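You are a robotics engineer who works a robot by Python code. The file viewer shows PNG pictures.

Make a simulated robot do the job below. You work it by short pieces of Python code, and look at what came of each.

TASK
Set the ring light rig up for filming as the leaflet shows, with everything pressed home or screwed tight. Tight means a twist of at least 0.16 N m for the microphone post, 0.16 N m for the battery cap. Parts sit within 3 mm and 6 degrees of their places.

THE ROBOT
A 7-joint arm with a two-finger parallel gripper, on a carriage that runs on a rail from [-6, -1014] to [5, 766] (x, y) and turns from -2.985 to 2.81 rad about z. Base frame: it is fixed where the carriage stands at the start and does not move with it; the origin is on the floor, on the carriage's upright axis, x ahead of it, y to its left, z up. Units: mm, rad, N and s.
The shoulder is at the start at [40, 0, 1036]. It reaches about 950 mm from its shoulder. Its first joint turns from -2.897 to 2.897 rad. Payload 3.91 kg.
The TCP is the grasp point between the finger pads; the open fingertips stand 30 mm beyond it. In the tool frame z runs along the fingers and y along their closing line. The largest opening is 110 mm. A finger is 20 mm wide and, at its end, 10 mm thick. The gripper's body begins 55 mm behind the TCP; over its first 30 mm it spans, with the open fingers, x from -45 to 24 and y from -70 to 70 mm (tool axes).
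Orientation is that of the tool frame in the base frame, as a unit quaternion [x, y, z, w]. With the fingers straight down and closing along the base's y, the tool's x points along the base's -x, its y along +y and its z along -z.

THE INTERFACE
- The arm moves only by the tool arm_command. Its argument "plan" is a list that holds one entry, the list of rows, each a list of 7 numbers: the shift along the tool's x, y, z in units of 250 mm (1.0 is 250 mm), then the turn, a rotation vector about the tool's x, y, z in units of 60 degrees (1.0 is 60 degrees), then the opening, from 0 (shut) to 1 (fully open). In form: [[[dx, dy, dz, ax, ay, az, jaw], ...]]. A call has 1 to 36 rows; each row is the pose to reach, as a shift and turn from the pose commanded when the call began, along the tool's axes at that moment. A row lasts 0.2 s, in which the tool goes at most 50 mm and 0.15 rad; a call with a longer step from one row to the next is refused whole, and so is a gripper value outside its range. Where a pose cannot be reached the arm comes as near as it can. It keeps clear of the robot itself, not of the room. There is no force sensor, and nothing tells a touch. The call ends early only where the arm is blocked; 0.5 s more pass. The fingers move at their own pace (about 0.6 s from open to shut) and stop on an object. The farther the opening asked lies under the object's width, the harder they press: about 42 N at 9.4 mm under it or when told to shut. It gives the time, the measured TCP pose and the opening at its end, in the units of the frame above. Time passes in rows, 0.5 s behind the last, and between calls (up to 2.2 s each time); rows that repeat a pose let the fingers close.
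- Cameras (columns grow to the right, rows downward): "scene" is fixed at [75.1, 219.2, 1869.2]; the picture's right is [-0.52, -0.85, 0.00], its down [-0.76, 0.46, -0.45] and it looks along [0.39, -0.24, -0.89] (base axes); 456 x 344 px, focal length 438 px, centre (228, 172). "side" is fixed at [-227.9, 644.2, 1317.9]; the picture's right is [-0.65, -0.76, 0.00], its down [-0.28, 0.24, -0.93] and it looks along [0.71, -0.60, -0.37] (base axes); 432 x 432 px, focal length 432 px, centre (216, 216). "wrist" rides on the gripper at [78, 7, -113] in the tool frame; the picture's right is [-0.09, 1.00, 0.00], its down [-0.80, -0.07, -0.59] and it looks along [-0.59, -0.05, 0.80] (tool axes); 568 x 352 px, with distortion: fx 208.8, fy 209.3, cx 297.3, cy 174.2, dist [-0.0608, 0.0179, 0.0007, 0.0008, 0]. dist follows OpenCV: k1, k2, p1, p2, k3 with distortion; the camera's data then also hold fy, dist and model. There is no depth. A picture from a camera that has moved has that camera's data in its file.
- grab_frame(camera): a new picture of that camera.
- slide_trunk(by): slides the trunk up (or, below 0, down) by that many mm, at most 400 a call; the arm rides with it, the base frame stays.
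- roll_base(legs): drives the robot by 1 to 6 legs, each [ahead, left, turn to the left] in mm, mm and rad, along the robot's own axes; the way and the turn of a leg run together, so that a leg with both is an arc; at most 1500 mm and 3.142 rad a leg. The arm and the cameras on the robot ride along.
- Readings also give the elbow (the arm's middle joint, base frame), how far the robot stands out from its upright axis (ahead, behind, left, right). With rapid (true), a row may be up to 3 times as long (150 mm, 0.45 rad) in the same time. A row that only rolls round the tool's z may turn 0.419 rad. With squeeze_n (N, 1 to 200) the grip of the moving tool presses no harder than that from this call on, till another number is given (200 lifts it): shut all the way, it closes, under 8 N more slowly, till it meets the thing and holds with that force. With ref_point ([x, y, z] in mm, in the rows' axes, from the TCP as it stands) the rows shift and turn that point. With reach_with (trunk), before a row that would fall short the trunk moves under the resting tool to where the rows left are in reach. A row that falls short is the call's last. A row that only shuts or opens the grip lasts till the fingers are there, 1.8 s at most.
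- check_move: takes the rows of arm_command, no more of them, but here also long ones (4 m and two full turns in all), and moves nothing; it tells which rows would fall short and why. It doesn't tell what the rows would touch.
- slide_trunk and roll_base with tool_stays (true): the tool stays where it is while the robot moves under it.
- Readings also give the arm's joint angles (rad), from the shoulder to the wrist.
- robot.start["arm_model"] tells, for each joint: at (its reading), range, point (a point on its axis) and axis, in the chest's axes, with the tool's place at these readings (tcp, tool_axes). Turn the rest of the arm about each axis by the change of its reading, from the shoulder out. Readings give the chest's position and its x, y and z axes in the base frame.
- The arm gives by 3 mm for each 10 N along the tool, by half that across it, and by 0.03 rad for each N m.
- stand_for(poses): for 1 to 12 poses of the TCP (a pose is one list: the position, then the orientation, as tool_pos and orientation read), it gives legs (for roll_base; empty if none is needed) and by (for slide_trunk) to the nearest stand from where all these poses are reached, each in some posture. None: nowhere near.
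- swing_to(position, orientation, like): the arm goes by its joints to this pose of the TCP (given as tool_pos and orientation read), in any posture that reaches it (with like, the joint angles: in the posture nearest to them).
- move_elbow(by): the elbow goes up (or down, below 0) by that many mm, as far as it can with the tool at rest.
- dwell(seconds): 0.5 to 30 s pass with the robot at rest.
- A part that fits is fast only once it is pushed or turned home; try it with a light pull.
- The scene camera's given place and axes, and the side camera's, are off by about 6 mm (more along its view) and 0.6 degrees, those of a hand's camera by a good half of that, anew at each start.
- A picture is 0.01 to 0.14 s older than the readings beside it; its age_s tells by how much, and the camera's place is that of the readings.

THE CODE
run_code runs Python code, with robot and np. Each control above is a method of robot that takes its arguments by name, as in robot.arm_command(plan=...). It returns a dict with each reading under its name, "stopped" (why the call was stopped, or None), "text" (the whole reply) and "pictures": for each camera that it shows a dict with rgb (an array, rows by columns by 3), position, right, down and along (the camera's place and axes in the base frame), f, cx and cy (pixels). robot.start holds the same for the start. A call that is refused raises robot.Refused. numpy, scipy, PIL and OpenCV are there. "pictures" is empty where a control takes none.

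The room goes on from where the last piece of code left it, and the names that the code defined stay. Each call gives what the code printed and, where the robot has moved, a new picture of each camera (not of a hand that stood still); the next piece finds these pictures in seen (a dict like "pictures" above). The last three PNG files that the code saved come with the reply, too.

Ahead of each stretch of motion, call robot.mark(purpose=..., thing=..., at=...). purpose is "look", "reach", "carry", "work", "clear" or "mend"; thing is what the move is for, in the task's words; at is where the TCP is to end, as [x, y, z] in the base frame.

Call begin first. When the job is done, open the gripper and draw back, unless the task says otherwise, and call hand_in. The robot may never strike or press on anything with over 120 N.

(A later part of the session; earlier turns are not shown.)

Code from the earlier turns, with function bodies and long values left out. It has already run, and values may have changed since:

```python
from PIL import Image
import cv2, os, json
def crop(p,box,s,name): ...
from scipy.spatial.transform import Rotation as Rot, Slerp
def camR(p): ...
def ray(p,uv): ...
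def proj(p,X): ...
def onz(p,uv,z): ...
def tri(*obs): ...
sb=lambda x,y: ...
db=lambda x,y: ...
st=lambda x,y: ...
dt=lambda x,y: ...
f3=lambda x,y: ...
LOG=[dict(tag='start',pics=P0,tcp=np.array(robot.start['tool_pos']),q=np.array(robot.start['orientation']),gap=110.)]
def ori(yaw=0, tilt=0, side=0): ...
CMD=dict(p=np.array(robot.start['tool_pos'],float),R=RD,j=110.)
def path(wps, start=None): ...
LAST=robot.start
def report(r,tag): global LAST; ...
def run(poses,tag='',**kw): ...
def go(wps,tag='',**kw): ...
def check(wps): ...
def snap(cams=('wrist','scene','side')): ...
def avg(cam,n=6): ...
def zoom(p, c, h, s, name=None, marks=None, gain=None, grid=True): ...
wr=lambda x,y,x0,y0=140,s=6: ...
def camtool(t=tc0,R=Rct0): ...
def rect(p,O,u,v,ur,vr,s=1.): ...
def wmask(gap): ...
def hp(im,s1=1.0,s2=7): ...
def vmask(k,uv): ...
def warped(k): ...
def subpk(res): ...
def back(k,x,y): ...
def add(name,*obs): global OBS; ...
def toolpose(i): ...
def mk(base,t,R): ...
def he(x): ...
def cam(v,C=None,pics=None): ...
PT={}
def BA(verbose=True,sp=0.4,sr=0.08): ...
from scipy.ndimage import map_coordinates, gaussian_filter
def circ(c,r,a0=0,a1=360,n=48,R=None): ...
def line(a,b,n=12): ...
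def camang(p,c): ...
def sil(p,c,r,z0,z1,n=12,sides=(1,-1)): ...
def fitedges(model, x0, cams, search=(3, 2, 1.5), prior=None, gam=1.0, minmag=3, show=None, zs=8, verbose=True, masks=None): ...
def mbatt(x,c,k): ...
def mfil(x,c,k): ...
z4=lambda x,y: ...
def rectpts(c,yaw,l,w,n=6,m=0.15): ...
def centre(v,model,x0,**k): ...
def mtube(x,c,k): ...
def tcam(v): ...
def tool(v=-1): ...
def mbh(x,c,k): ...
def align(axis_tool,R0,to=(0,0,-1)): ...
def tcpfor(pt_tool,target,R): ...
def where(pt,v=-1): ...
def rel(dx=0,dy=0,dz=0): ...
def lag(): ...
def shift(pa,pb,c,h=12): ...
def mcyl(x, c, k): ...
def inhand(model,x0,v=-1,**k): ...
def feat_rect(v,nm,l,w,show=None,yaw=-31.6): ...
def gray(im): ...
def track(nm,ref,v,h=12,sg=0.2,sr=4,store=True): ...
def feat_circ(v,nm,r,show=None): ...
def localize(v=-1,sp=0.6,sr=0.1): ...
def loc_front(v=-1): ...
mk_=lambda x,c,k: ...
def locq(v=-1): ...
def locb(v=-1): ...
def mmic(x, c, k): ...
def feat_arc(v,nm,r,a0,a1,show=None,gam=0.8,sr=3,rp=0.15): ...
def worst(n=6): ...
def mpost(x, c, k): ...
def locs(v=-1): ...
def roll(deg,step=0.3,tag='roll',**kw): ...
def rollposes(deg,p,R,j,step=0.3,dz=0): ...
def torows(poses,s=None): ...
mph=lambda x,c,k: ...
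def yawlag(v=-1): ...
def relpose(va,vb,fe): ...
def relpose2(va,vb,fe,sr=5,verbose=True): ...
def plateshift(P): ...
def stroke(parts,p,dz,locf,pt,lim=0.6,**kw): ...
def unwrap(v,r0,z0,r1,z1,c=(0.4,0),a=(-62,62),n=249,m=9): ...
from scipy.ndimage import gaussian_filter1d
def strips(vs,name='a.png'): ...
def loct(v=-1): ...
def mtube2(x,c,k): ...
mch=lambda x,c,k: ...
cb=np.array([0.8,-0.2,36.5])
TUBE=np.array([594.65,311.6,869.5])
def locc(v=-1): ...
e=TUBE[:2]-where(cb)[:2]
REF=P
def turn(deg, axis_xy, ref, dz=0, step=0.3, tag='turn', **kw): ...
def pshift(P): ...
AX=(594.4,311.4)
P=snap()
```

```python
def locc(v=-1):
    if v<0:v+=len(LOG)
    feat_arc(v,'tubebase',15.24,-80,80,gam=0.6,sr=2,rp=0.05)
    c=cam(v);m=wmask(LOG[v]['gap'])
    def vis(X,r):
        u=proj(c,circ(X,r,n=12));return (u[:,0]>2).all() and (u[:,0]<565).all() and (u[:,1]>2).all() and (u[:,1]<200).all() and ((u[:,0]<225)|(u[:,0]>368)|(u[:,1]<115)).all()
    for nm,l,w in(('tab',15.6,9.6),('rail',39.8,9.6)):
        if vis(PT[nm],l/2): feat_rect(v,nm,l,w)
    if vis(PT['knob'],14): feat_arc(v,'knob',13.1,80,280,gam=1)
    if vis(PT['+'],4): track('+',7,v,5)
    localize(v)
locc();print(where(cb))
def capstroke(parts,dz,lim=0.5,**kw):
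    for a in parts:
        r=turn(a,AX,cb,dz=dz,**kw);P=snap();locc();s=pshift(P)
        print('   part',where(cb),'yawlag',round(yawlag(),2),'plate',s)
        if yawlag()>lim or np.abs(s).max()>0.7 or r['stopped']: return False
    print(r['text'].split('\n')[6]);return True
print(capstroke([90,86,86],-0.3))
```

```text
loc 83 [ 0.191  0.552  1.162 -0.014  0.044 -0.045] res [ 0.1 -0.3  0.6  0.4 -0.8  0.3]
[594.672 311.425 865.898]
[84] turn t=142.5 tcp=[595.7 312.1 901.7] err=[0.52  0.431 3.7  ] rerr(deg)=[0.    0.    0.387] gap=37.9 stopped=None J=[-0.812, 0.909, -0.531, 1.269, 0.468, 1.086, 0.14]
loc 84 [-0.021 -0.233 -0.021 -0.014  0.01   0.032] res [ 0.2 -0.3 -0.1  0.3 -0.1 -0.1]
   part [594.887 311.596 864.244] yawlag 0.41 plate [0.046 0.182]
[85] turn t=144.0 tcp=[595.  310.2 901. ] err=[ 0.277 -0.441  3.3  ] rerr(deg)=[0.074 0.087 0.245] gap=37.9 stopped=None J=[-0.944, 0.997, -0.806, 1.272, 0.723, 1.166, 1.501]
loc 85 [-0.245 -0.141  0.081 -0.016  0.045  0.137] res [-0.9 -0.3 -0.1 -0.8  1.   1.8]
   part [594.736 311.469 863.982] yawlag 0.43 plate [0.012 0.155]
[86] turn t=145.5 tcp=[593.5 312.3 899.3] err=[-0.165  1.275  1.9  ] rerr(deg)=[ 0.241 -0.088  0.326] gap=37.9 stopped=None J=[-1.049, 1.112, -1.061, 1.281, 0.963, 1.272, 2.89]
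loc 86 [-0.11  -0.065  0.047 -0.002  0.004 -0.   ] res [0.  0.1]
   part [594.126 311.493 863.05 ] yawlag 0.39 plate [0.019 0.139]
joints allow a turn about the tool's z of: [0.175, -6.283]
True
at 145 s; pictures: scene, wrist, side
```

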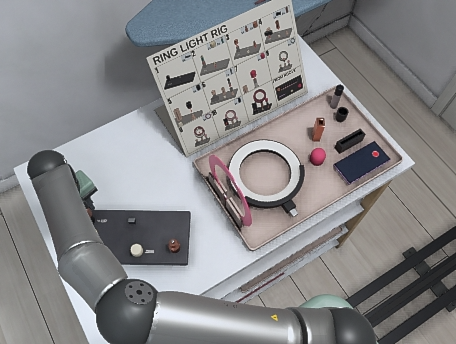

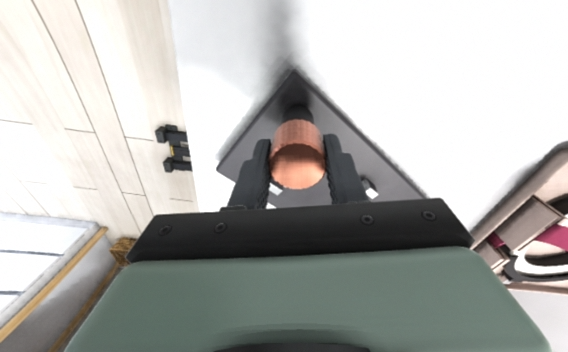

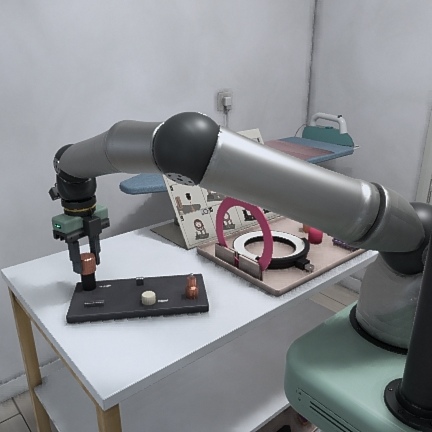

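```python
def capstrips(vs,name='a.png',zb=None):
    rows=[]
    for v in vs:
        x=inhand(lambda x,c,k:[circ([x[0],x[1],36.5],19.3,-70,70,24)],[0.8,0],v=v,prior=[2,2],verbose=False)
        a,p1=unwrap(v,19.2,33,19.2,9,c=x,a=(-62,62));d=p1-gaussian_filter1d(p1,10);rows.append(np.tile(d,(12,1)))
        w=np.hanning(len(a));F={N:np.sum(d*w*np.exp(-1j*N*np.radians(a))) for N in(24,32,36,48)}
        print(v,x,{N:(round(abs(f),2),round(np.degrees(np.angle(f)))) for N,f in F.items()})
    im=np.clip(128+np.vstack(rows)*2500,0,255).astype(np.uint8);im=cv2.resize(im,None,fx=4,fy=4,interpolation=cv2.INTER_NEAREST);im=cv2.cvtColor(im,cv2.COLOR_GRAY2RGB)
    for i,v in enumerate(vs): cv2.putText(im,str(v),(2,i*48+24),0,0.6,(255,255,0),2)
    Image.fromarray(im).save(name)
capstrips([79,80,81,82,83,84,85,86])
Image.fromarray(np.hstack([zoom(LOG[v]['pics']['wrist'],(298,152),(34,42),5,gain=0.9) for v in(83,84,85,86)])).save('b.png')
print(LAST['elbow'])
```

```text
79 [ 1.054 -0.115] {24: (np.float64(0.28), -108), 32: (np.float64(0.19), 21), 36: (np.float64(0.14), 1), 48: (np.float64(0.13), 93)}
80 [ 1.231 -0.062] {24: (np.float64(0.52), -120), 32: (np.float64(0.64), -103), 36: (np.float64(0.33), -58), 48: (np.float64(0.26), 69)}
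81 [ 1.196 -0.279] {24: (np.float64(0.65), -121), 32: (np.float64(0.89), -132), 36: (np.float64(0.38), -85), 48: (np.float64(0.24), 55)}
82 [ 1.181 -0.295] {24: (np.float64(0.68), -119), 32: (np.float64(1.06), -132), 36: (np.float64(0.41), -98), 48: (np.float64(0.3), 63)}
83 [ 1.125 -0.255] {24: (np.float64(1.48), 74), 32: (np.float64(0.64), 97), 36: (np.float64(0.52), 103), 48: (np.float64(0.39), -131)}
84 [1.087 0.079] {24: (np.float64(0.66), -160), 32: (np.float64(0.09), 25), 36: (np.float64(0.39), -75), 48: (np.float64(0.12), -59)}
85 [ 1.07 -0.09] {24: (np.float64(1.66), -78), 32: (np.float64(0.86), -5), 36: (np.float64(0.07), -37), 48: (np.float64(0.6), 103)}
86 [ 1.033 -0.15 ] {24: (np.float64(0.55), -168), 32: (np.float64(0.75), -178), 36: (np.float64(0.12), -15), 48: (np.float64(0.2), 26)}
[242.9, 286.9, 1191.5]
at 145 s; pictures: a.png, b.png
```

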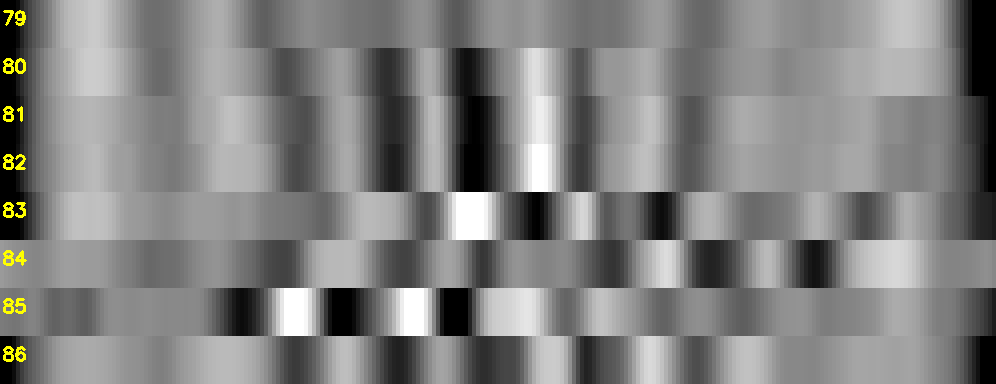

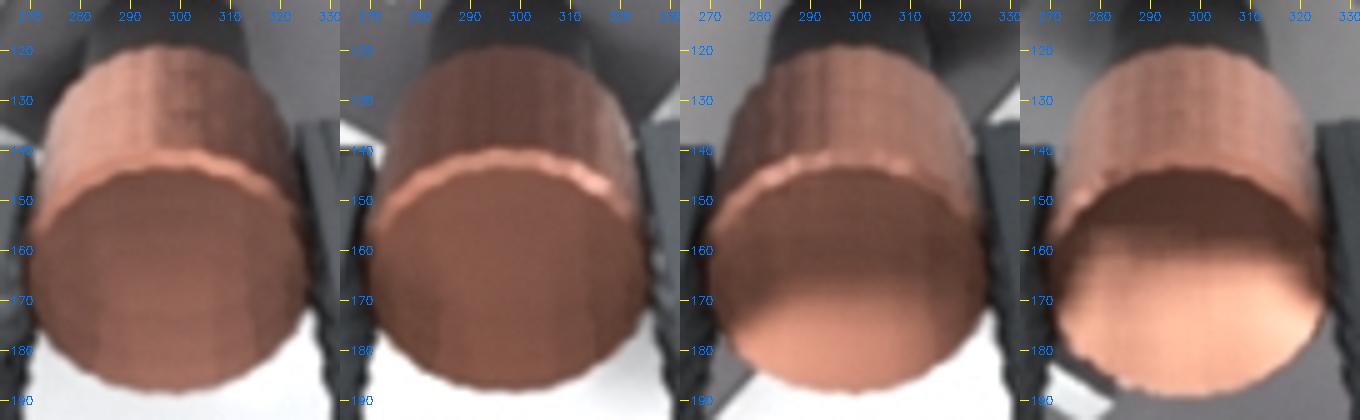

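```python
def recap(z,deg=352):
    global cb
    p=np.array([594.5,311.4,z])
    r=run([(p,CMD['R'],56),(p,CMD['R'],56)]+rollposes(-deg,p,CMD['R'],56,step=0.41),'rewind')
    P=snap();locc();e=TUBE[:2]-tool()[0][:2];print('off',e)
    p=rel(*(0.6*e),0)
    r=run([(p,CMD['R'],48),(p,CMD['R'],0)],'cap regrip',squeeze_n=14)
    P=snap();locc();pt,R=tool();o=R.inv().apply(np.r_[TUBE[:2]-pt[:2],0]);print('axis in hand',o,pt)
    return o,pt
o,pt=recap(899.5)
x=inhand(lambda x,c,k:[circ([x[0],x[1],pt[2]-863.05],19.3,-70,70,24)],[0.8,0],prior=[2,2],verbose=False);print(x)
cb=np.array([(o[0]+x[0]-0.3)/2,-0.1,pt[2]-863.05]);print(cb)
print(capstroke([90,88,88,86],-0.55,lim=0.6))
```

```text
[87] rewind t=149.2 tcp=[594.  312.4 898.2] err=[-0.5  1.  -1.3] rerr(deg)=[-0.229 -0.01   0.158] gap=56.2 stopped=None J=[-0.417, 0.855, 0.166, 1.271, -0.152, 1.031, -2.628]
loc 87 [-0.614  0.307  0.042 -0.012  0.02  -0.098] res [ 0.6 -0.4 -1.   0.9]
off [-0.077  0.46 ]
[88] cap regrip t=150.8 tcp=[594.  312.7 897.9] err=[-0.454  1.024 -1.6  ] rerr(deg)=[ 0.01  -0.229 -0.071] gap=38.3 stopped=None J=[-0.415, 0.853, 0.166, 1.274, -0.148, 1.023, -2.625]
loc 88 [-0.277  0.202  0.189  0.003  0.013 -0.002] res [-0.2  0.1  0.1  0.1]
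axis in hand [-0.339 -0.49  -0.001] [595.029 311.141 898.289]
[-0.772 -0.229]
[-0.705 -0.1   35.239]
[89] turn t=152.5 tcp=[594.1 311.8 897.4] err=[-0.262  1.111 -1.55 ] rerr(deg)=[ 0.077  0.084 -0.218] gap=38.3 stopped=None J=[-0.628, 0.857, -0.202, 1.276, 0.182, 1.028, -1.253]
loc 89 [ 0.616 -0.074  1.466 -0.058  0.06  -0.1  ] res [ 0.1 -0.4  1.   0.8 -1.5 -0.3]
   part [594.468 311.308 863.541] yawlag -0.32 plate [0.048 0.116]
[90] turn t=154.0 tcp=[592.8 311.6 896.7] err=[-0.888  0.187 -1.7  ] rerr(deg)=[ 0.007 -0.114 -0.119] gap=38.3 stopped=None J=[-0.812, 0.908, -0.527, 1.281, 0.469, 1.073, 0.112]
loc 90 [ 0.696  0.331  0.311  0.009 -0.019  0.008] res [ 0.2  0.4 -0.1  0.1  0.1  0. ]
   part [594.447 311.732 861.997] yawlag -0.15 plate [0.051 0.176]
[91] turn t=155.5 tcp=[595.  313.3 897.9] err=[0.612 1.188 0.05 ] rerr(deg)=[ 0.162  0.013 -0.24 ] gap=38.3 stopped=None J=[-0.96, 1.011, -0.834, 1.276, 0.752, 1.169, 1.496]
loc 91 [ 0.306 -0.098 -0.141 -0.02   0.007  0.075] res [-0.9  0.1  0.3 -1.1  0.8  1.3]
   part [594.899 311.999 862.279] yawlag -0.07 plate [0.027 0.138]
[92] turn t=157.1 tcp=[595.4 311.9 896.1] err=[ 0.29   0.439 -1.2  ] rerr(deg)=[ 0.228  0.026 -0.37 ] gap=38.3 stopped=None J=[-1.042, 1.117, -1.056, 1.272, 0.962, 1.274, 2.908]
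loc 92 [-0.779  0.158  0.27   0.006  0.025  0.   ] res [-0.2  0.5]
   part [594.305 311.034 861.712] yawlag -0.3 plate [0.017 0.098]
joints allow a turn about the tool's z of: [0.175, -6.283]
True
at 157 s; pictures: scene, wrist, side
```

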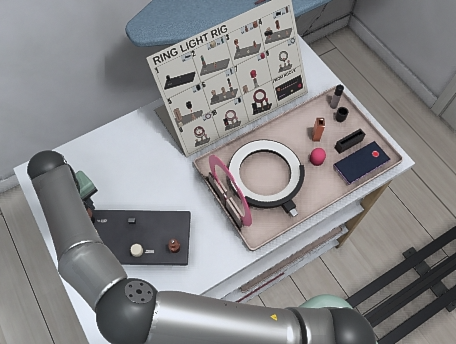

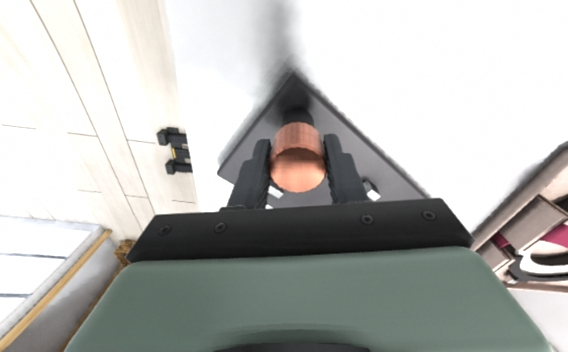

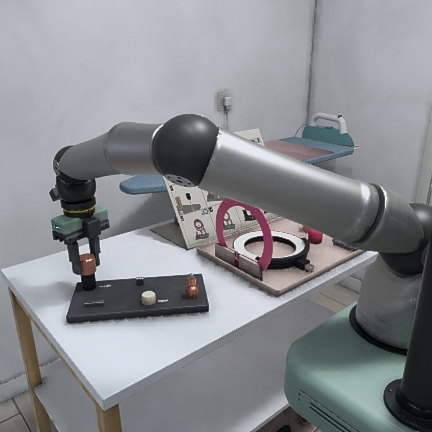

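```python
def rimphase(v,ztop,c0,name=None):
    cT=tcam(v);g=gaussian_filter(cT['rgb'].astype(float),(0.4,0.4,0))
    x=inhand(lambda x,c,k:[circ([x[0],x[1],ztop+32.6],19.3,-70,70,30)],c0,v=v,prior=[2,2],verbose=False)
    out=[]
    for zz,(a0,a1),rr in((ztop+32.6,(-60,60),np.arange(17.5,21.2,0.05)),(ztop,(125,235),np.arange(17,21.5,0.05))):
        a=np.linspace(a0,a1,121);prof=[]
        for r_ in rr:
            uv=proj(cT,circ([x[0],x[1],zz],r_,a0,a1,121))-0.5;prof.append(np.stack([map_coordinates(g[...,ch],[uv[:,1],uv[:,0]],order=3) for ch in range(3)],-1))
        prof=np.array(prof);gm=np.linalg.norm(prof[6:]-prof[:-6],axis=2)**3;e=(gm*rr[3:-3,None]).sum(0)/gm.sum(0);d=np.clip(e-gaussian_filter1d(e,7),-.3,.3);w=np.hanning(121)
        out.append({N:(round(float(abs(f)/30),3),round(float(np.degrees(np.angle(f))))) for N in(24,30,32,36) for f in[np.sum(d*w*np.exp(-1j*N*np.radians(a)))]})
    print(v,x,out)
for v in(82,83,84,85,86): rimphase(v,3.9,[1,0])
for v in(88,89,90,91,92): rimphase(v,2.6,[-0.7,0])
Image.fromarray(np.hstack([zoom(LOG[v]['pics']['wrist'],(298,154),(32,42),5,gain=0.9) for v in(88,89,90,91,92)])).save('b.png')
print(shift(LOG[86]['pics']['side'],LOG[92]['pics']['side'],(88,264),(5,14)),shift(LOG[86]['pics']['side'],LOG[92]['pics']['side'],(80,235),(16,14)),shift(LOG[82]['pics']['side'],LOG[86]['pics']['side'],(88,264),(5,14)))
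Image.fromarray(np.hstack([zoom(LOG[v]['pics']['side'],(86,268),(16,24),12,gain=0.8) for v in(82,86,92)])).save('a.png')
```

```text
82 [ 1.173 -0.281] [{24: (0.142, -9), 30: (0.003, 122), 32: (0.012, -45), 36: (0.037, -45)}, {24: (0.065, -15), 30: (0.023, 54), 32: (0.014, -71), 36: (0.063, -46)}]
83 [ 1.111 -0.265] [{24: (0.16, -7), 30: (0.022, -174), 32: (0.012, 76), 36: (0.012, -24)}, {24: (0.143, -3), 30: (0.04, 5), 32: (0.022, 37), 36: (0.022, -35)}]
84 [1.096 0.064] [{24: (0.145, 17), 30: (0.034, 131), 32: (0.047, 44), 36: (0.032, 24)}, {24: (0.083, -53), 30: (0.056, -61), 32: (0.029, -105), 36: (0.005, -94)}]
85 [ 1.071 -0.094] [{24: (0.172, 11), 30: (0.018, -96), 32: (0.032, -45), 36: (0.021, -39)}, {24: (0.129, -40), 30: (0.074, -44), 32: (0.049, -64), 36: (0.033, -74)}]
86 [ 1.037 -0.152] [{24: (0.146, -9), 30: (0.026, -178), 32: (0.016, 175), 36: (0.01, 17)}, {24: (0.119, -10), 30: (0.071, 103), 32: (0.072, 95), 36: (0.021, -15)}]
88 [-0.762 -0.275] [{24: (0.149, -160), 30: (0.013, 75), 32: (0.012, 142), 36: (0.023, -66)}, {24: (0.12, 176), 30: (0.065, -154), 32: (0.024, -107), 36: (0.009, -119)}]
89 [-0.6   -0.339] [{24: (0.158, -174), 30: (0.027, 126), 32: (0.037, 86), 36: (0.023, -152)}, {24: (0.078, -154), 30: (0.039, 175), 32: (0.023, 91), 36: (0.012, -30)}]
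90 [-0.729 -0.028] [{24: (0.14, -159), 30: (0.01, -110), 32: (0.023, 50), 36: (0.012, 140)}, {24: (0.072, 154), 30: (0.011, -172), 32: (0.008, -46), 36: (0.002, -104)}]
91 [-0.732 -0.197] [{24: (0.079, -164), 30: (0.051, -156), 32: (0.036, -95), 36: (0.032, -1)}, {24: (0.079, 179), 30: (0.023, -121), 32: (0.015, -94), 36: (0.011, 173)}]
92 [-0.686 -0.215] [{24: (0.153, -160), 30: (0.001, -120), 32: (0.002, 23), 36: (0.015, -88)}, {24: (0.096, -178), 30: (0.055, -164), 32: (0.025, -140), 36: (0.035, 147)}]
[0.013 0.733 0.993] [-0.515  1.14   0.989] [-0.723  0.942  0.964]
at 157 s; pictures: b.png, a.png
```

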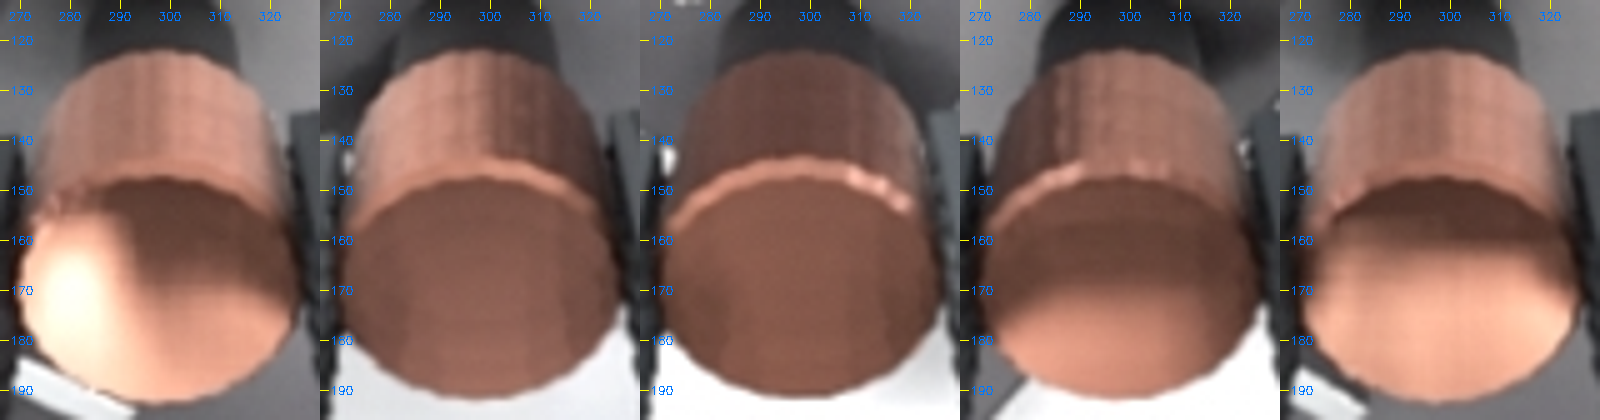

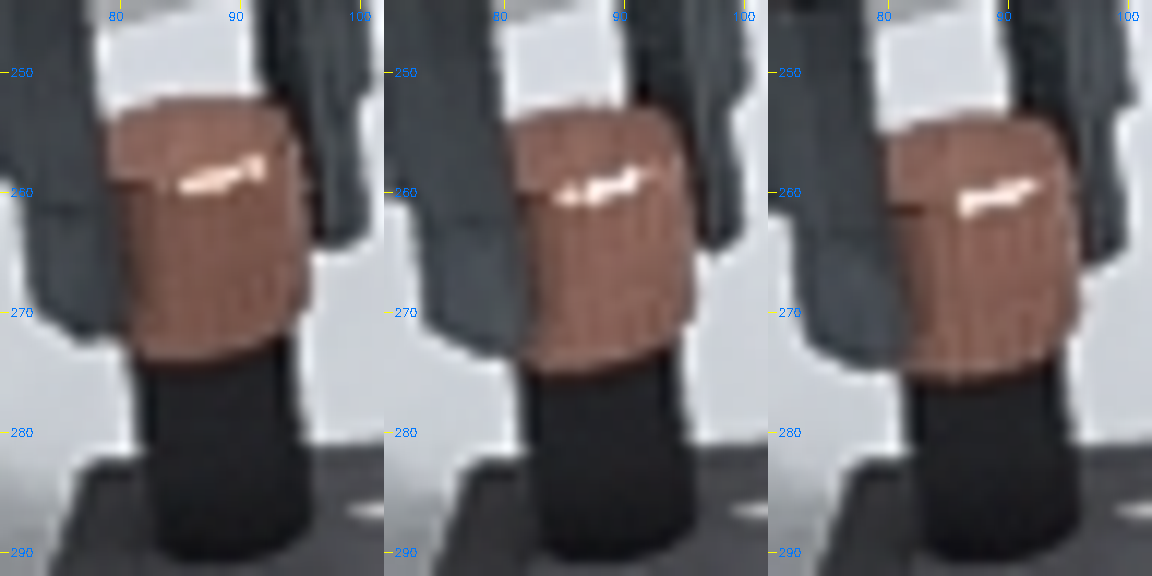

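```python
def phase(v=-1):
    if v<0:v+=len(LOG)
    cT=tcam(v);g=gaussian_filter(cT['rgb'].astype(float),(0.4,0.4,0));zz=cb[2]
    x=inhand(lambda x,c,k:[circ([x[0],x[1],zz],19.3,-70,70,30)],[cb[0],0],v=v,prior=[2,2],verbose=False)
    a=np.linspace(-60,60,121);rr=np.arange(17.5,21.2,0.05);prof=[]
    for r_ in rr:
        uv=proj(cT,circ([x[0],x[1],zz],r_,-60,60,121))-0.5;prof.append(np.stack([map_coordinates(g[...,ch],[uv[:,1],uv[:,0]],order=3) for ch in range(3)],-1))
    prof=np.array(prof);gm=np.linalg.norm(prof[6:]-prof[:-6],axis=2)**3;e=(gm*rr[3:-3,None]).sum(0)/gm.sum(0);d=np.clip(e-gaussian_filter1d(e,7),-.3,.3)
    f=np.sum(d*np.hanning(121)*np.exp(-24j*np.radians(a)));return round(float(np.degrees(np.angle(f)))),round(float(abs(f)/30),2)
o,pt=recap(897.8)
x=inhand(lambda x,c,k:[circ([x[0],x[1],pt[2]-861.3],19.3,-70,70,24)],[0,0],prior=[2,2],verbose=False);print(x)
cb=np.array([(o[0]+x[0]-0.3)/2,-0.1,pt[2]-861.3]);print(cb)
ph0=phase();print(ph0)
for a in(82.5,67.5,67.5,67.5,67.5):
    r=turn(a,AX,cb,dz=-0.35);P=snap();locc();s=pshift(P);ph=phase();d=(ph[0]-ph0[0]+180)%360-180
    print('   part',where(cb),'yawlag',round(yawlag(),2),'plate',s,'phase',ph,d)
    if abs(d)>45 or np.abs(s).max()>0.7 or r['stopped']: break
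```

```text
[93] rewind t=161.2 tcp=[595.7 311.2 896.9] err=[ 1.2 -0.2 -0.9] rerr(deg)=[-0.229 -0.01   0.044] gap=56.4 stopped=None J=[-0.417, 0.857, 0.162, 1.269, -0.148, 1.028, -2.628]
loc 93 [-1.318  0.21   0.108  0.051  0.02   0.082] res [-0.5  2.5  0.4 -1.4]
off [-0.585  0.924]
[94] cap regrip t=162.8 tcp=[594.9 312.3 897.9] err=[0.751 0.345 0.1  ] rerr(deg)=[-0.114 -0.005 -0.071] gap=38.7 stopped=None J=[-0.419, 0.855, 0.162, 1.272, -0.148, 1.026, -2.625]
loc 94 [-0.132 -0.178 -0.239  0.005 -0.005 -0.007] res [ 0.4  0.2 -0.3 -0.2]
axis in hand [-1.    -0.209 -0.002] [595.665 311.478 897.639]
[-1.126 -0.341]
[-1.213 -0.1   36.339]
(23, 0.13)
[95] turn t=164.5 tcp=[594.8 312.3 896.6] err=[ 0.235  2.106 -0.85 ] rerr(deg)=[-0.018  0.161 -0.16 ] gap=38.7 stopped=None J=[-0.614, 0.857, -0.178, 1.276, 0.159, 1.025, -1.372]
loc 95 [ 1.004 -0.558  0.812 -0.058  0.093 -0.016] res [-0.3 -0.3 -1.2 -0.   2.   1.1 -0.3 -0.7]
   part [594.503 311.518 860.905] yawlag -0.13 plate [0.044 0.095] phase (20, 0.15) -3
[96] turn t=166.6 tcp=[593.6 312.6 896. ] err=[ 0.251  1.814 -1.1  ] rerr(deg)=[-0.069  0.219 -0.087] gap=38.7 stopped=None J=[-0.761, 0.887, -0.435, 1.283, 0.387, 1.054, -0.332]
loc 96 [ 0.562 -0.485  0.307 -0.017 -0.021  0.015] res [-0.2  0.3  0.1 -0.2 -0.3  0.1]
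   part [594.613 311.974 859.608] yawlag -0.05 plate [0.039 0.14 ] phase (2, 0.1) -21
[97] turn t=168.0 tcp=[592.8 313.2 896.3] err=[-0.631  1.064 -0.45 ] rerr(deg)=[ 0.142  0.078 -0.02 ] gap=38.7 stopped=None J=[-0.887, 0.951, -0.675, 1.279, 0.607, 1.114, 0.724]
loc 97 [ 0.371 -0.433 -0.093 -0.006 -0.     0.067] res [-0.5  0.2  0.2 -0.5  0.3 -0.5 -0.1  1. ]
   part [594.669 311.82  859.858] yawlag -0.01 plate [0.029 0.184] phase (42, 0.18) 19
[98] turn t=169.5 tcp=[594.9 312.7 896.7] err=[0.191 0.123 0.3  ] rerr(deg)=[ 0.014  0.162 -0.066] gap=38.7 stopped=None J=[-0.981, 1.037, -0.887, 1.271, 0.801, 1.196, 1.805]
loc 98 [-0.749  0.424 -0.095  0.015  0.024 -0.   ] res [-0.5 -0.2]
   part [594.655 311.527 860.063] yawlag 0.02 plate [0.023 0.136] phase (31, 0.17) 8
[99] turn t=170.9 tcp=[594.5 311.5 896.5] err=[-1.106 -0.065  0.45 ] rerr(deg)=[ 0.228  0.025 -0.098] gap=38.7 stopped=None J=[-1.044, 1.121, -1.059, 1.276, 0.969, 1.271, 2.906]
loc 99 [ 0.141  0.494 -0.083  0.017 -0.005 -0.   ] res [-0.3 -0.1]
   part [594.347 311.29  859.39 ] yawlag -0.06 plate [0.014 0.096] phase (21, 0.12) -2
at 171 s; pictures: scene, wrist, side
```

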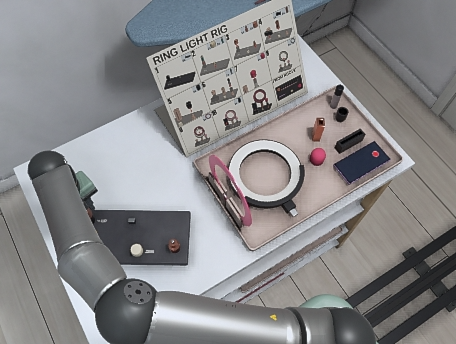

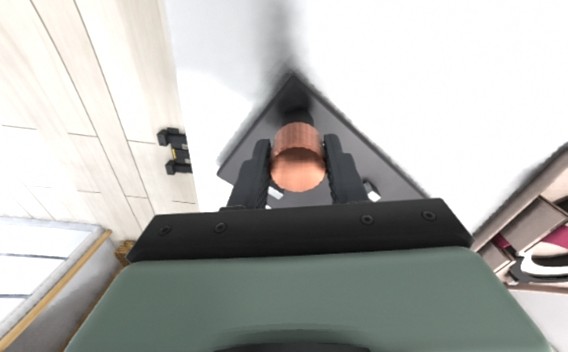

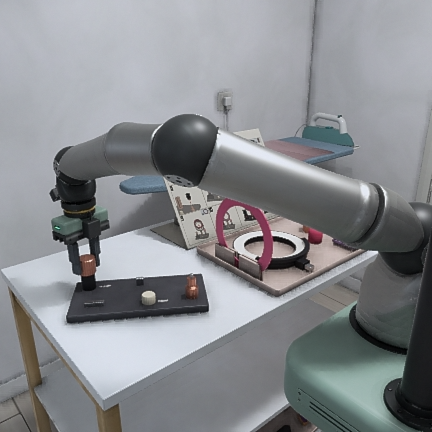

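```python
print(shift(LOG[92]['pics']['side'],LOG[99]['pics']['side'],(88,264),(5,14)))
o,pt=recap(896.2)
x=inhand(lambda x,c,k:[circ([x[0],x[1],pt[2]-859.5],19.3,-70,70,24)],[0,0],prior=[2,2],verbose=False);print(x)
cb=np.array([(o[0]+x[0]-0.3)/2,-0.1,pt[2]-859.5]);print(cb)
ph0=phase();print(ph0)
for a in(52.5,52.5,52.5,52.5,67.5,67.5):
    r=turn(a,AX,cb,dz=-0.25);P=snap();locc();s=pshift(P);ph=phase();d=(ph[0]-ph0[0]+180)%360-180
    print('   part',where(cb),'yawlag',round(yawlag(),2),'plate',s,'phase',ph,d)
    if abs(d)>45 or np.abs(s).max()>0.7 or r['stopped']: break
```

```text
[0.099 0.798 0.993]
[100] rewind t=175.2 tcp=[596.1 311.9 895.4] err=[ 1.6  0.5 -0.8] rerr(deg)=[-0.234  0.106 -0.258] gap=55.7 stopped=None J=[-0.435, 0.857, 0.136, 1.272, -0.126, 1.025, -2.627]
loc 100 [-1.001  0.233 -0.041  0.053  0.012  0.069] res [-0.3  2.   0.2 -1.4]
off [0.071 0.136]
[101] cap regrip t=176.8 tcp=[596.  311.8 895.4] err=[ 1.458  0.318 -0.8  ] rerr(deg)=[-0.234  0.106 -0.258] gap=38.2 stopped=None J=[-0.435, 0.857, 0.136, 1.272, -0.126, 1.025, -2.627]
loc 101 [-0.819  0.078 -0.097  0.035  0.01   0.035] res [ 0.   1.2 -0.1 -0.9]
axis in hand [ 0.012 -0.349 -0.001] [594.664 311.251 896.043]
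[-0.197 -0.354]
[-0.242 -0.1   36.543]
(-130, 0.15)
[102] turn t=178.2 tcp=[595.8 310.9 895.4] err=[ 1.312 -0.253 -0.55 ] rerr(deg)=[-0.047 -0.105  0.098] gap=38.6 stopped=None J=[-0.552, 0.85, -0.068, 1.274, 0.056, 1.018, -1.827]
loc 102 [-0.294  0.302  0.553 -0.017  0.079 -0.046] res [ 0.1 -0.5 -0.5 -0.   0.6  1.1]
   part [595.56  310.203 859.482] yawlag 0.07 plate [0.051 0.107] phase (153, 0.12) -77
at 178 s; pictures: scene, wrist, side
```

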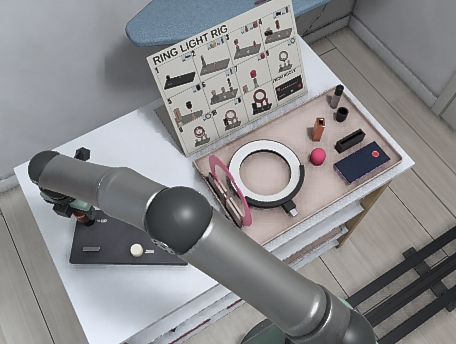

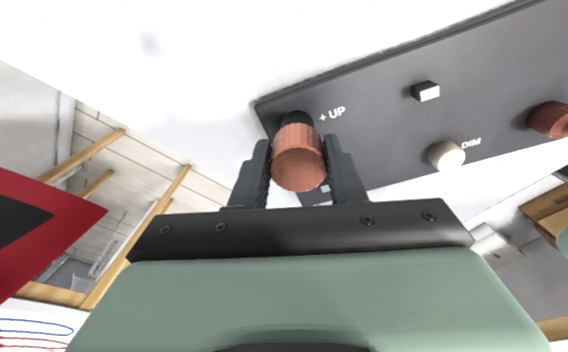

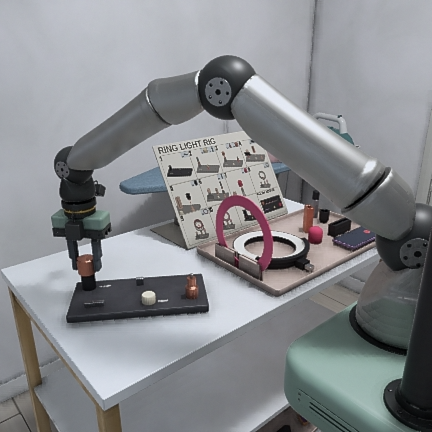

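```python
print('plate L',shift(REF['side'],P['side'],(75,315),(12,10)),'tube',shift(REF['side'],P['side'],(89,284),(10,6)))
ph1=phase()
r=run([(CMD['p'],CMD['R'],0)]+rollposes(10,CMD['p'],CMD['R'],0,step=0.06),'snug',squeeze_n=26)
P=snap();locc();print(where(cb),'yawlag',round(yawlag(),2),'plate',pshift(P),shift(REF['side'],P['side'],(75,315),(12,10)),'phase',ph1,phase())
```

```text
plate L [-0.041  0.316  0.993] tube [ 0.021 -0.01   0.999]
[103] snug t=179.3 tcp=[594.7 311.7 895.6] err=[ 0.212  0.547 -0.35 ] rerr(deg)=[0.056 0.1   0.258] gap=37.8 stopped=None J=[-0.567, 0.852, -0.098, 1.274, 0.089, 1.023, -1.679]
loc 103 [ 0.239 -0.086  0.752 -0.027  0.112  0.011] res [-0.1 -0.6 -1.4 -0.3  2.   1.4]
[594.747 310.861 859.763] yawlag 0.35 plate [0.017 0.077] [-0.05   0.297  0.993] phase (153, 0.12) (50, 0.16)
at 179 s; pictures: scene, wrist, side
```

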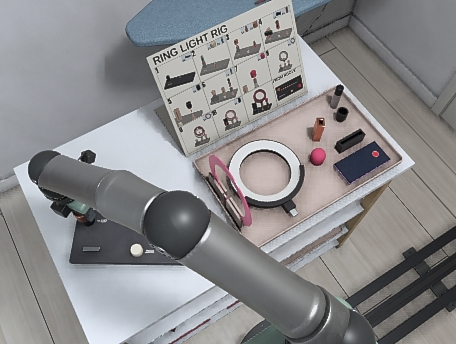

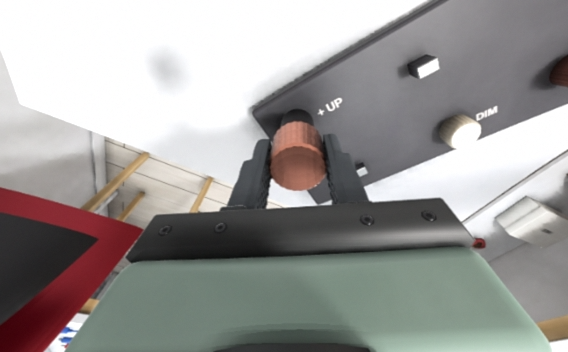

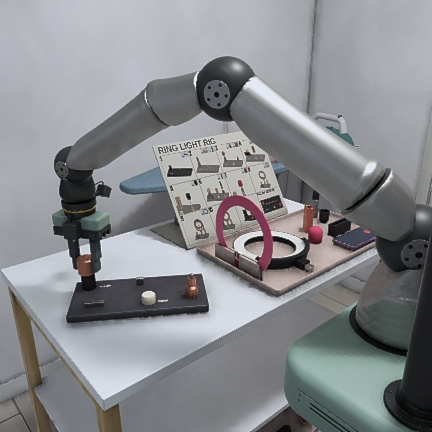

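```python
def boxedges(c,ctr,yaw,l,w,z0,z1,n=8,bottom=True,vert=True):
    R=Rot.from_euler('z',yaw,degrees=True);cs=[np.array([ctr[0],ctr[1],0])+R.apply([a*w/2,b*l/2,0]) for a,b in((-1,-1),(-1,1),(1,1),(1,-1))]
    nr=[R.apply(q) for q in([-1,0,0],[0,1,0],[1,0,0],[0,-1,0])];fv=[np.dot(c['position']-(cs[i]+cs[(i+1)%4])/2-[0,0,z0],nr[i])>0 for i in range(4)]
    return cs,fv
def mbox(fvs,inner=None):
    def m(x,c,k): # x,y,yaw,l,w,z1,z0
        cs,_=boxedges(c,x[:2],x[2],x[3],x[4],x[6],x[5]);fv=fvs[k];o=[];Z1=np.array([0,0,x[5]]);Z0=np.array([0,0,x[6]])
        for i in range(4):
            a,b=cs[i],cs[(i+1)%4];a,b=a+(b-a)*.12,a+(b-a)*.88
            o.append(line(a+Z1,b+Z1,8))
            if fv[i]: o.append(line(a+Z0,b+Z0,6))
            if fv[i]!=fv[i-1]: o.append(line(cs[i]+Z0+[0,0,4],cs[i]+Z1-[0,0,4],6))
        return o
    return m
def fitbox(x0,vs,show=None,**k):
    cams=[cam(v) for v in vs];fvs=[boxedges(c,x0[:2],x0[2],x0[3],x0[4],x0[6],x0[5])[1] for c in cams]
    return fitedges(mbox(fvs),x0,cams,show=show,masks=[wmask(LOG[v]['gap']) if not isinstance(v,str) else None for v in vs],**k)
c=cam(76);q=[onz(c,z4(*u),883.5) for u in((708,194),(826,218),(787,373),(683,352))];print(np.array(q))
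xpole=fitbox([np.mean(q,0)[0],np.mean(q,0)[1],66,31,22,883.5,803.2],[76,77,4],show='a.png',search=(4,3,2,1.5),prior=[3,3,5,3,3,3,0.5])
c=cam(44);q=[onz(c,z4(*u),839) for u in((1296,235),(1395,228),(1300,548),(1220,548))];print(np.array(q))
xcr=fitbox([np.mean(q,0)[0],np.mean(q,0)[1],0,84,22,839,803.2],[44,45,15,76],show='b.png',search=(5,3,2,1.5),prior=[3,3,5,3,3,3,0.5],gam=0.6)
```

```text
[[ 481.219 -338.908  883.5  ]
 [ 491.56  -321.193  883.5  ]
 [ 514.025 -336.199  883.5  ]
 [ 503.729 -353.166  883.5  ]]
fit [ 497.877 -337.284   57.743   27.458   20.407  883.308  800.436] sd [0.035 0.054 0.211 0.071 0.059 0.145 0.73 ] n [50, 46, 38] med px 0.29
[[ 441.726 -443.173  839.   ]
 [ 418.723 -443.302  839.   ]
 [ 418.251 -360.726  839.   ]
 [ 441.816 -362.33   839.   ]]
fit [ 430.171 -402.044    0.045   82.141   23.428  838.85   803.111] sd [0.063 0.076 0.103 0.151 0.091 0.067 0.194] n [54, 51, 24, 30] med px 0.21
at 179 s; pictures: a.png, b.png
```

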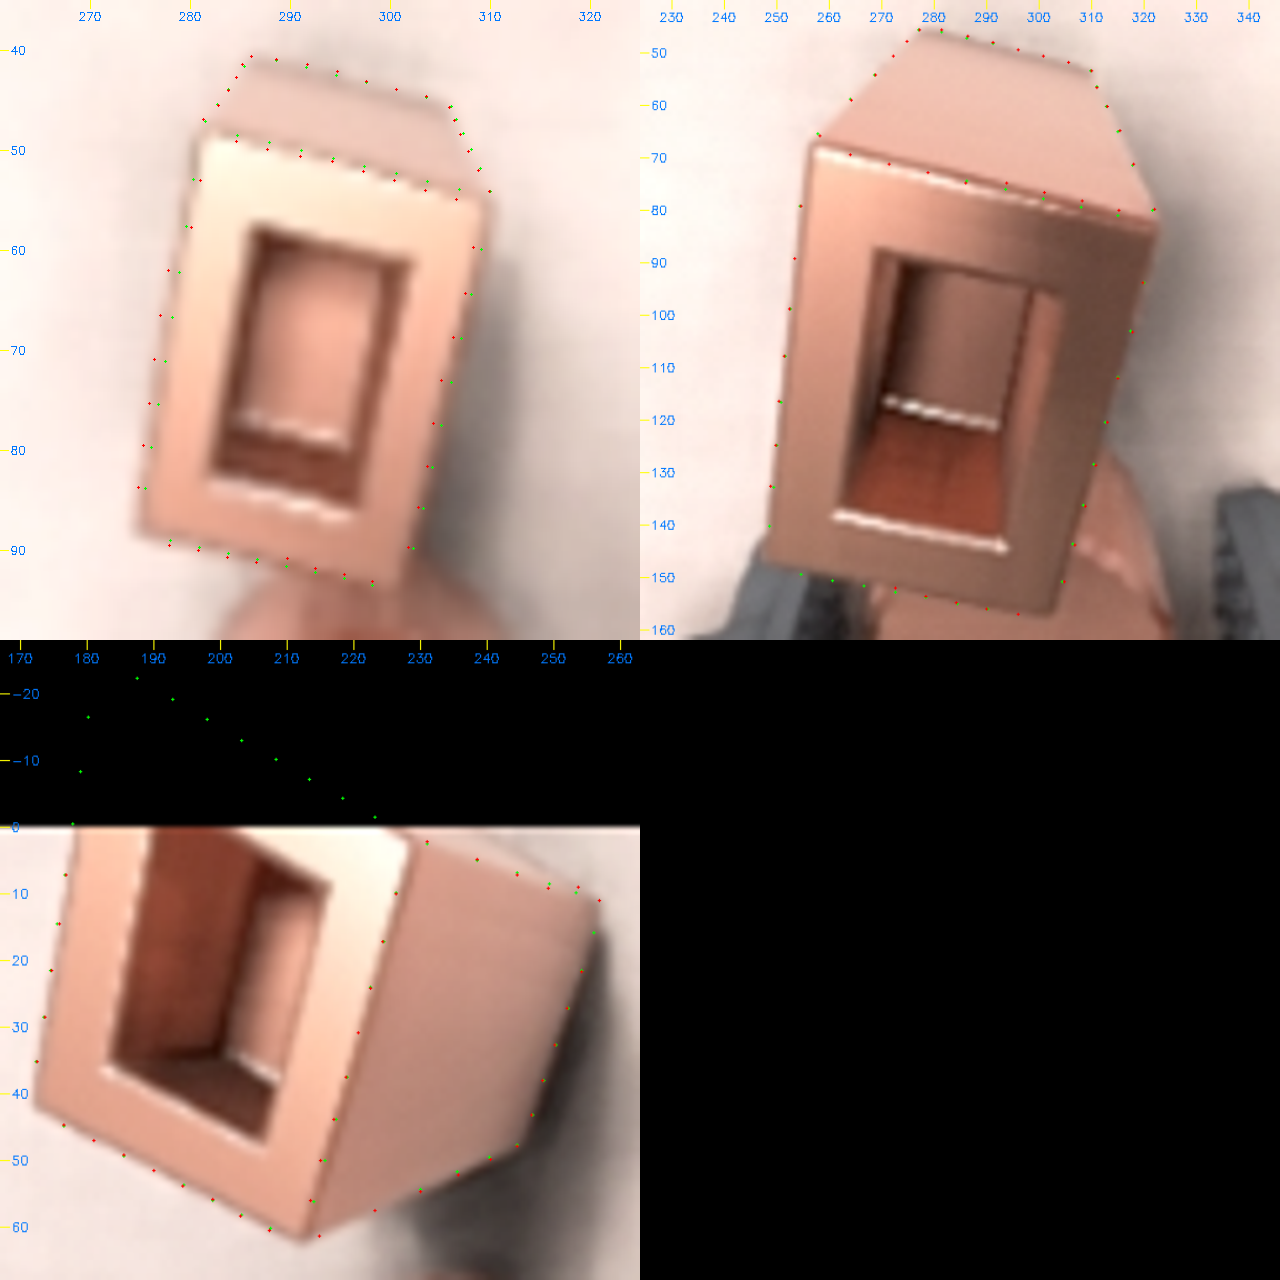

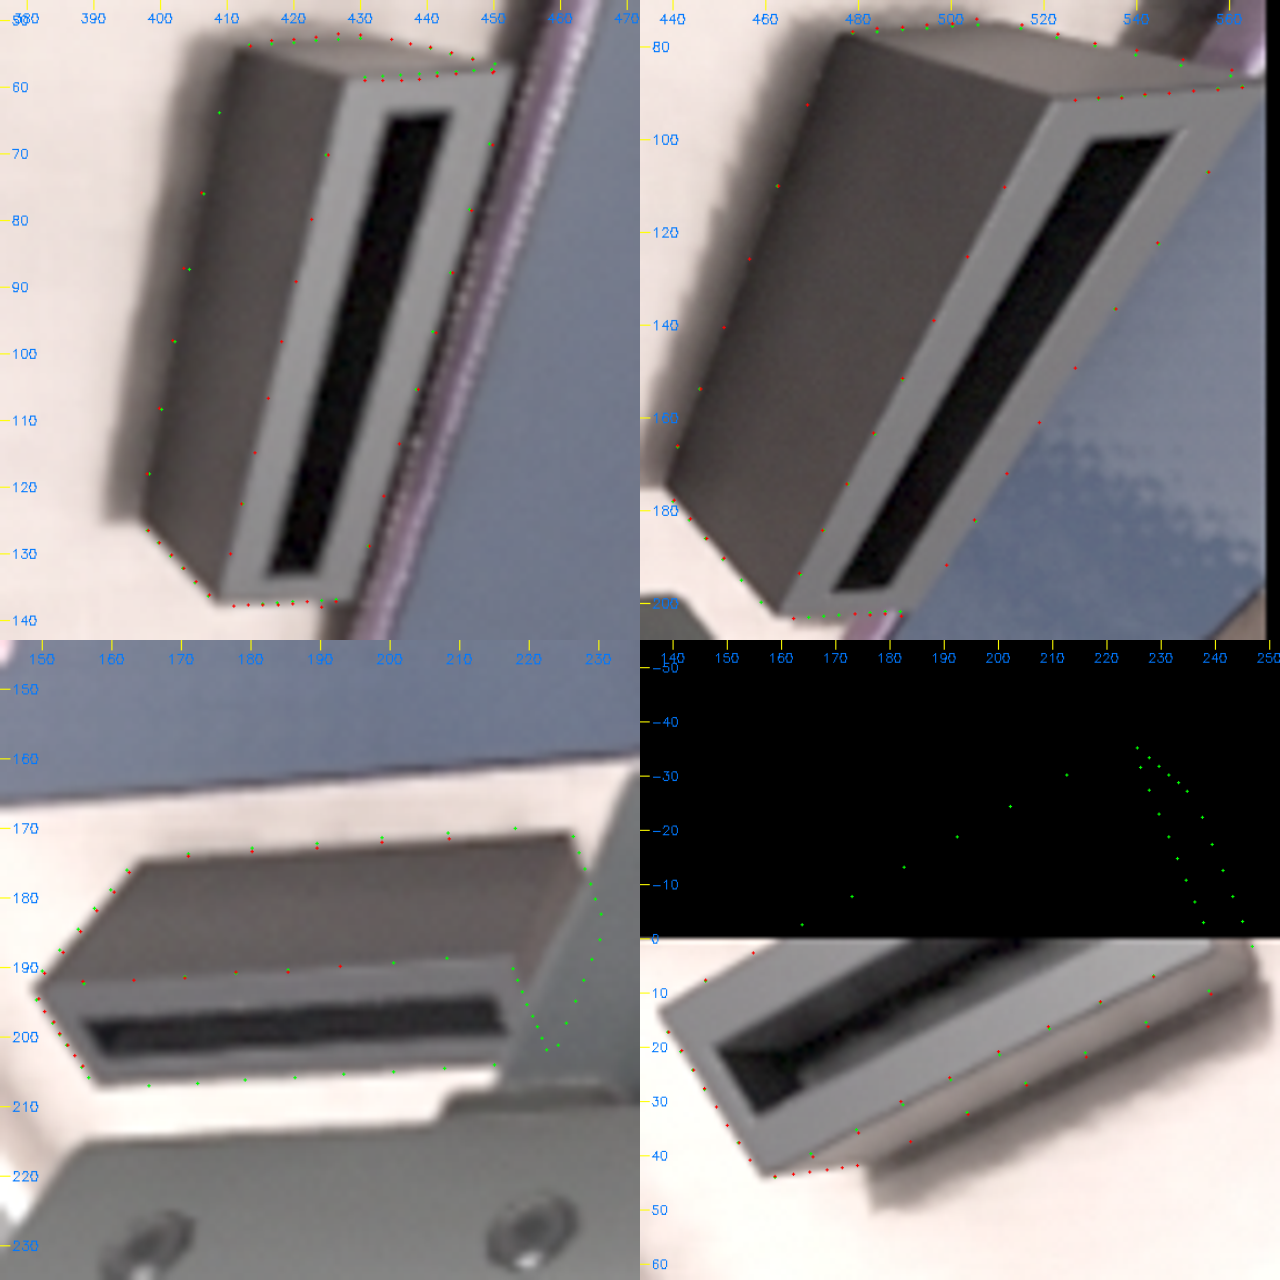

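```python
robot.mark(purpose='clear',thing='battery cap',at=[594.6,311.5,950])
r=go([dict(p=rel(),j=58,hold=1),dict(p=[594.6,311.5,950],v=28)],'cap release',squeeze_n=200)
robot.mark(purpose='reach',thing='phone cradle',at=[430.2,-402,845])
wp=[dict(p=[575,245,1065],R=ori(105),b=60),dict(p=[450,-300,1075],R=ori(20),j=96,b=80),dict(p=[430,-402,985],R=ori(2),b=30),dict(p=[430,-402,915],R=ori(0),j=96,v=28)]
r=go(wp,'cradle hover')
P=snap();v=len(LOG)-1;feat_circ(v,'reddot',9.2);localize();print(tool()[0])
x=fitbox(list(xcr),[v],show='a.png',search=(3,2,1.5),prior=[3,3,3,0.1,0.1,0.1,0.1],gam=0.6)
```

```text
[104] cap release t=180.9 tcp=[593.8 310.5 948.8] err=[-0.8 -1.  -1.2] rerr(deg)=[ 0.156  0.045 -0.254] gap=57.8 stopped=None J=[-0.565, 0.789, -0.094, 1.232, 0.077, 1.124, -1.662]
[105] cradle hover t=185.9 tcp=[ 429.7 -404.4  914. ] err=[-0.3 -2.4 -1. ] rerr(deg)=[-0.229 -0.115  0.   ] gap=95.6 stopped=None J=[0.354, 0.742, -0.656, 1.613, 0.525, 0.965, -1.185]
loc 105 [-0.164  0.246 -0.057  0.012  0.006 -0.011] res [ 0.1 -0.1]
[ 429.231 -404.216  913.771]
fit [ 430.36  -401.921   -0.484   82.144   23.428  838.843  803.118] sd [0.088 0.079 0.215 0.085 0.088 0.096 0.099] n [50] med px 0.11
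at 186 s; pictures: scene, wrist, side, a.png
```

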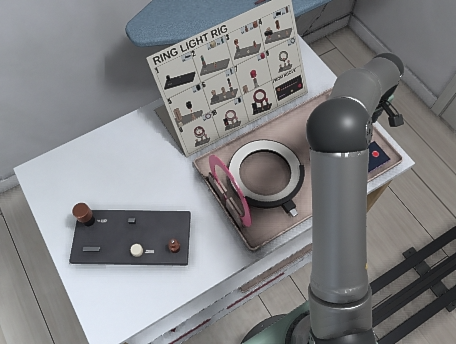

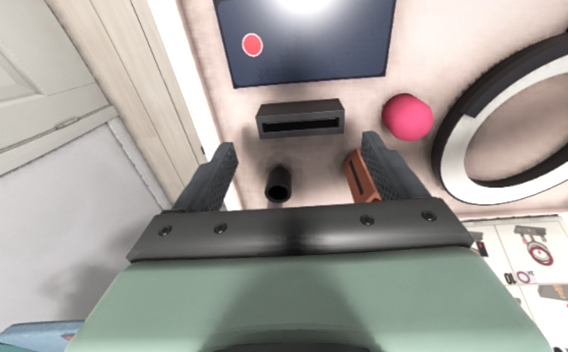

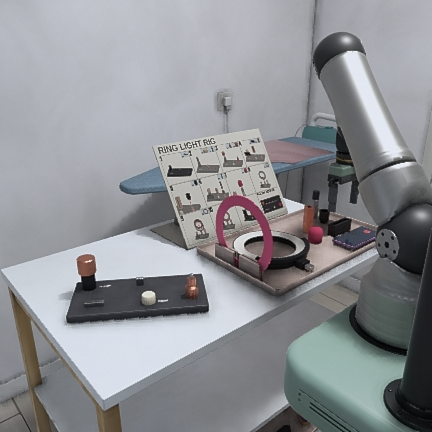

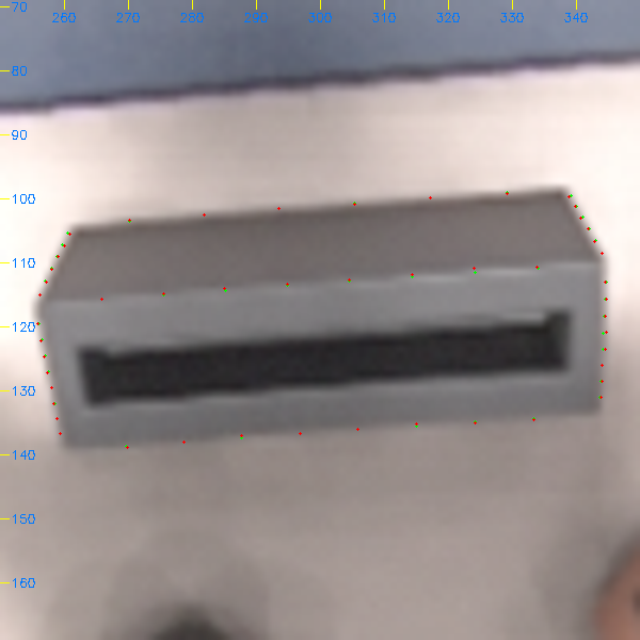

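```python
r=go([dict(p=[430.6,-401,865],v=22,b=5),dict(p=[430.6,-401,842.5],v=12)],'cradle pre')
P=snap();feat_circ(len(LOG)-1,'reddot',9.2) if proj(cam(-1),PT['reddot'])[1]>15 else None;print(tool()[0])
e=np.array([430.3,-402])-tool()[0][:2];print(e)
p=rel(*(np.clip(e,-2,2)*0.7),0)
r=run([(p,CMD['R'],92),(p,CMD['R'],0)],'cradle grip')
P=snap();vg=len(LOG)-1
x=fitbox(list(xcr),[vg],show='a.png',search=(3,2,1.5),prior=[3,3,3,0.1,0.1,0.1,0.1],gam=0.6);print(tool()[0])
PYAW=-31.95;RAIL=PT['rail'].copy()
robot.mark(purpose='carry',thing='phone cradle',at=[519.7,335.6,858])
wp=[dict(p=[430.3,-402,975],v=30,b=40),dict(p=[445,-230,1080],R=ori(-6),b=70),dict(p=[500,210,1080],R=ori(-26),b=70),dict(p=[519.7,335.6,1000],R=ori(PYAW),b=30),dict(p=[519.7,335.6,925],R=ori(PYAW),v=25)]
r=go(wp,'rail hover')
P=snap()
zoom(P['wrist'],(284,110),(180,110),4,'b.png',gain=0.7,marks=[proj(cam(-1),np.array([PT[k] for k in('+','rail','tab','knob','DIM')]))])
```

```text
[106] cradle pre t=187.3 tcp=[ 429.6 -400.7  841.4] err=[-1.   0.3 -1.1] rerr(deg)=[-0.115 -0.115  0.   ] gap=95.6 stopped=None J=[0.384, 0.848, -0.597, 1.649, 0.606, 0.833, -1.239]
[ 429.414 -400.352  840.603]
[ 0.886 -1.648]
[107] cradle grip t=188.1 tcp=[ 430.2 -402.7  841.3] err=[-1.02  -0.547 -1.2  ] rerr(deg)=[-0.115 -0.115  0.   ] gap=82.6 stopped=None J=[0.387, 0.85, -0.597, 1.642, 0.604, 0.836, -1.237]
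fit [ 430.775 -402.037   -0.24    82.141   23.406  838.755  803.159] sd [0.126 3.    0.214 0.1   0.09  0.182 0.123] n [20] med px 0.08
[ 430.334 -402.16   841.667]
[108] rail hover t=193.7 tcp=[521.3 335.8 926.7] err=[1.6 0.2 1.7] rerr(deg)=[-0.126  0.394  0.012] gap=82.6 stopped=None J=[-0.969, 0.757, -0.557, 1.492, 0.44, 1.025, 0.86]
at 194 s; pictures: scene, wrist, side, a.png, b.png
```

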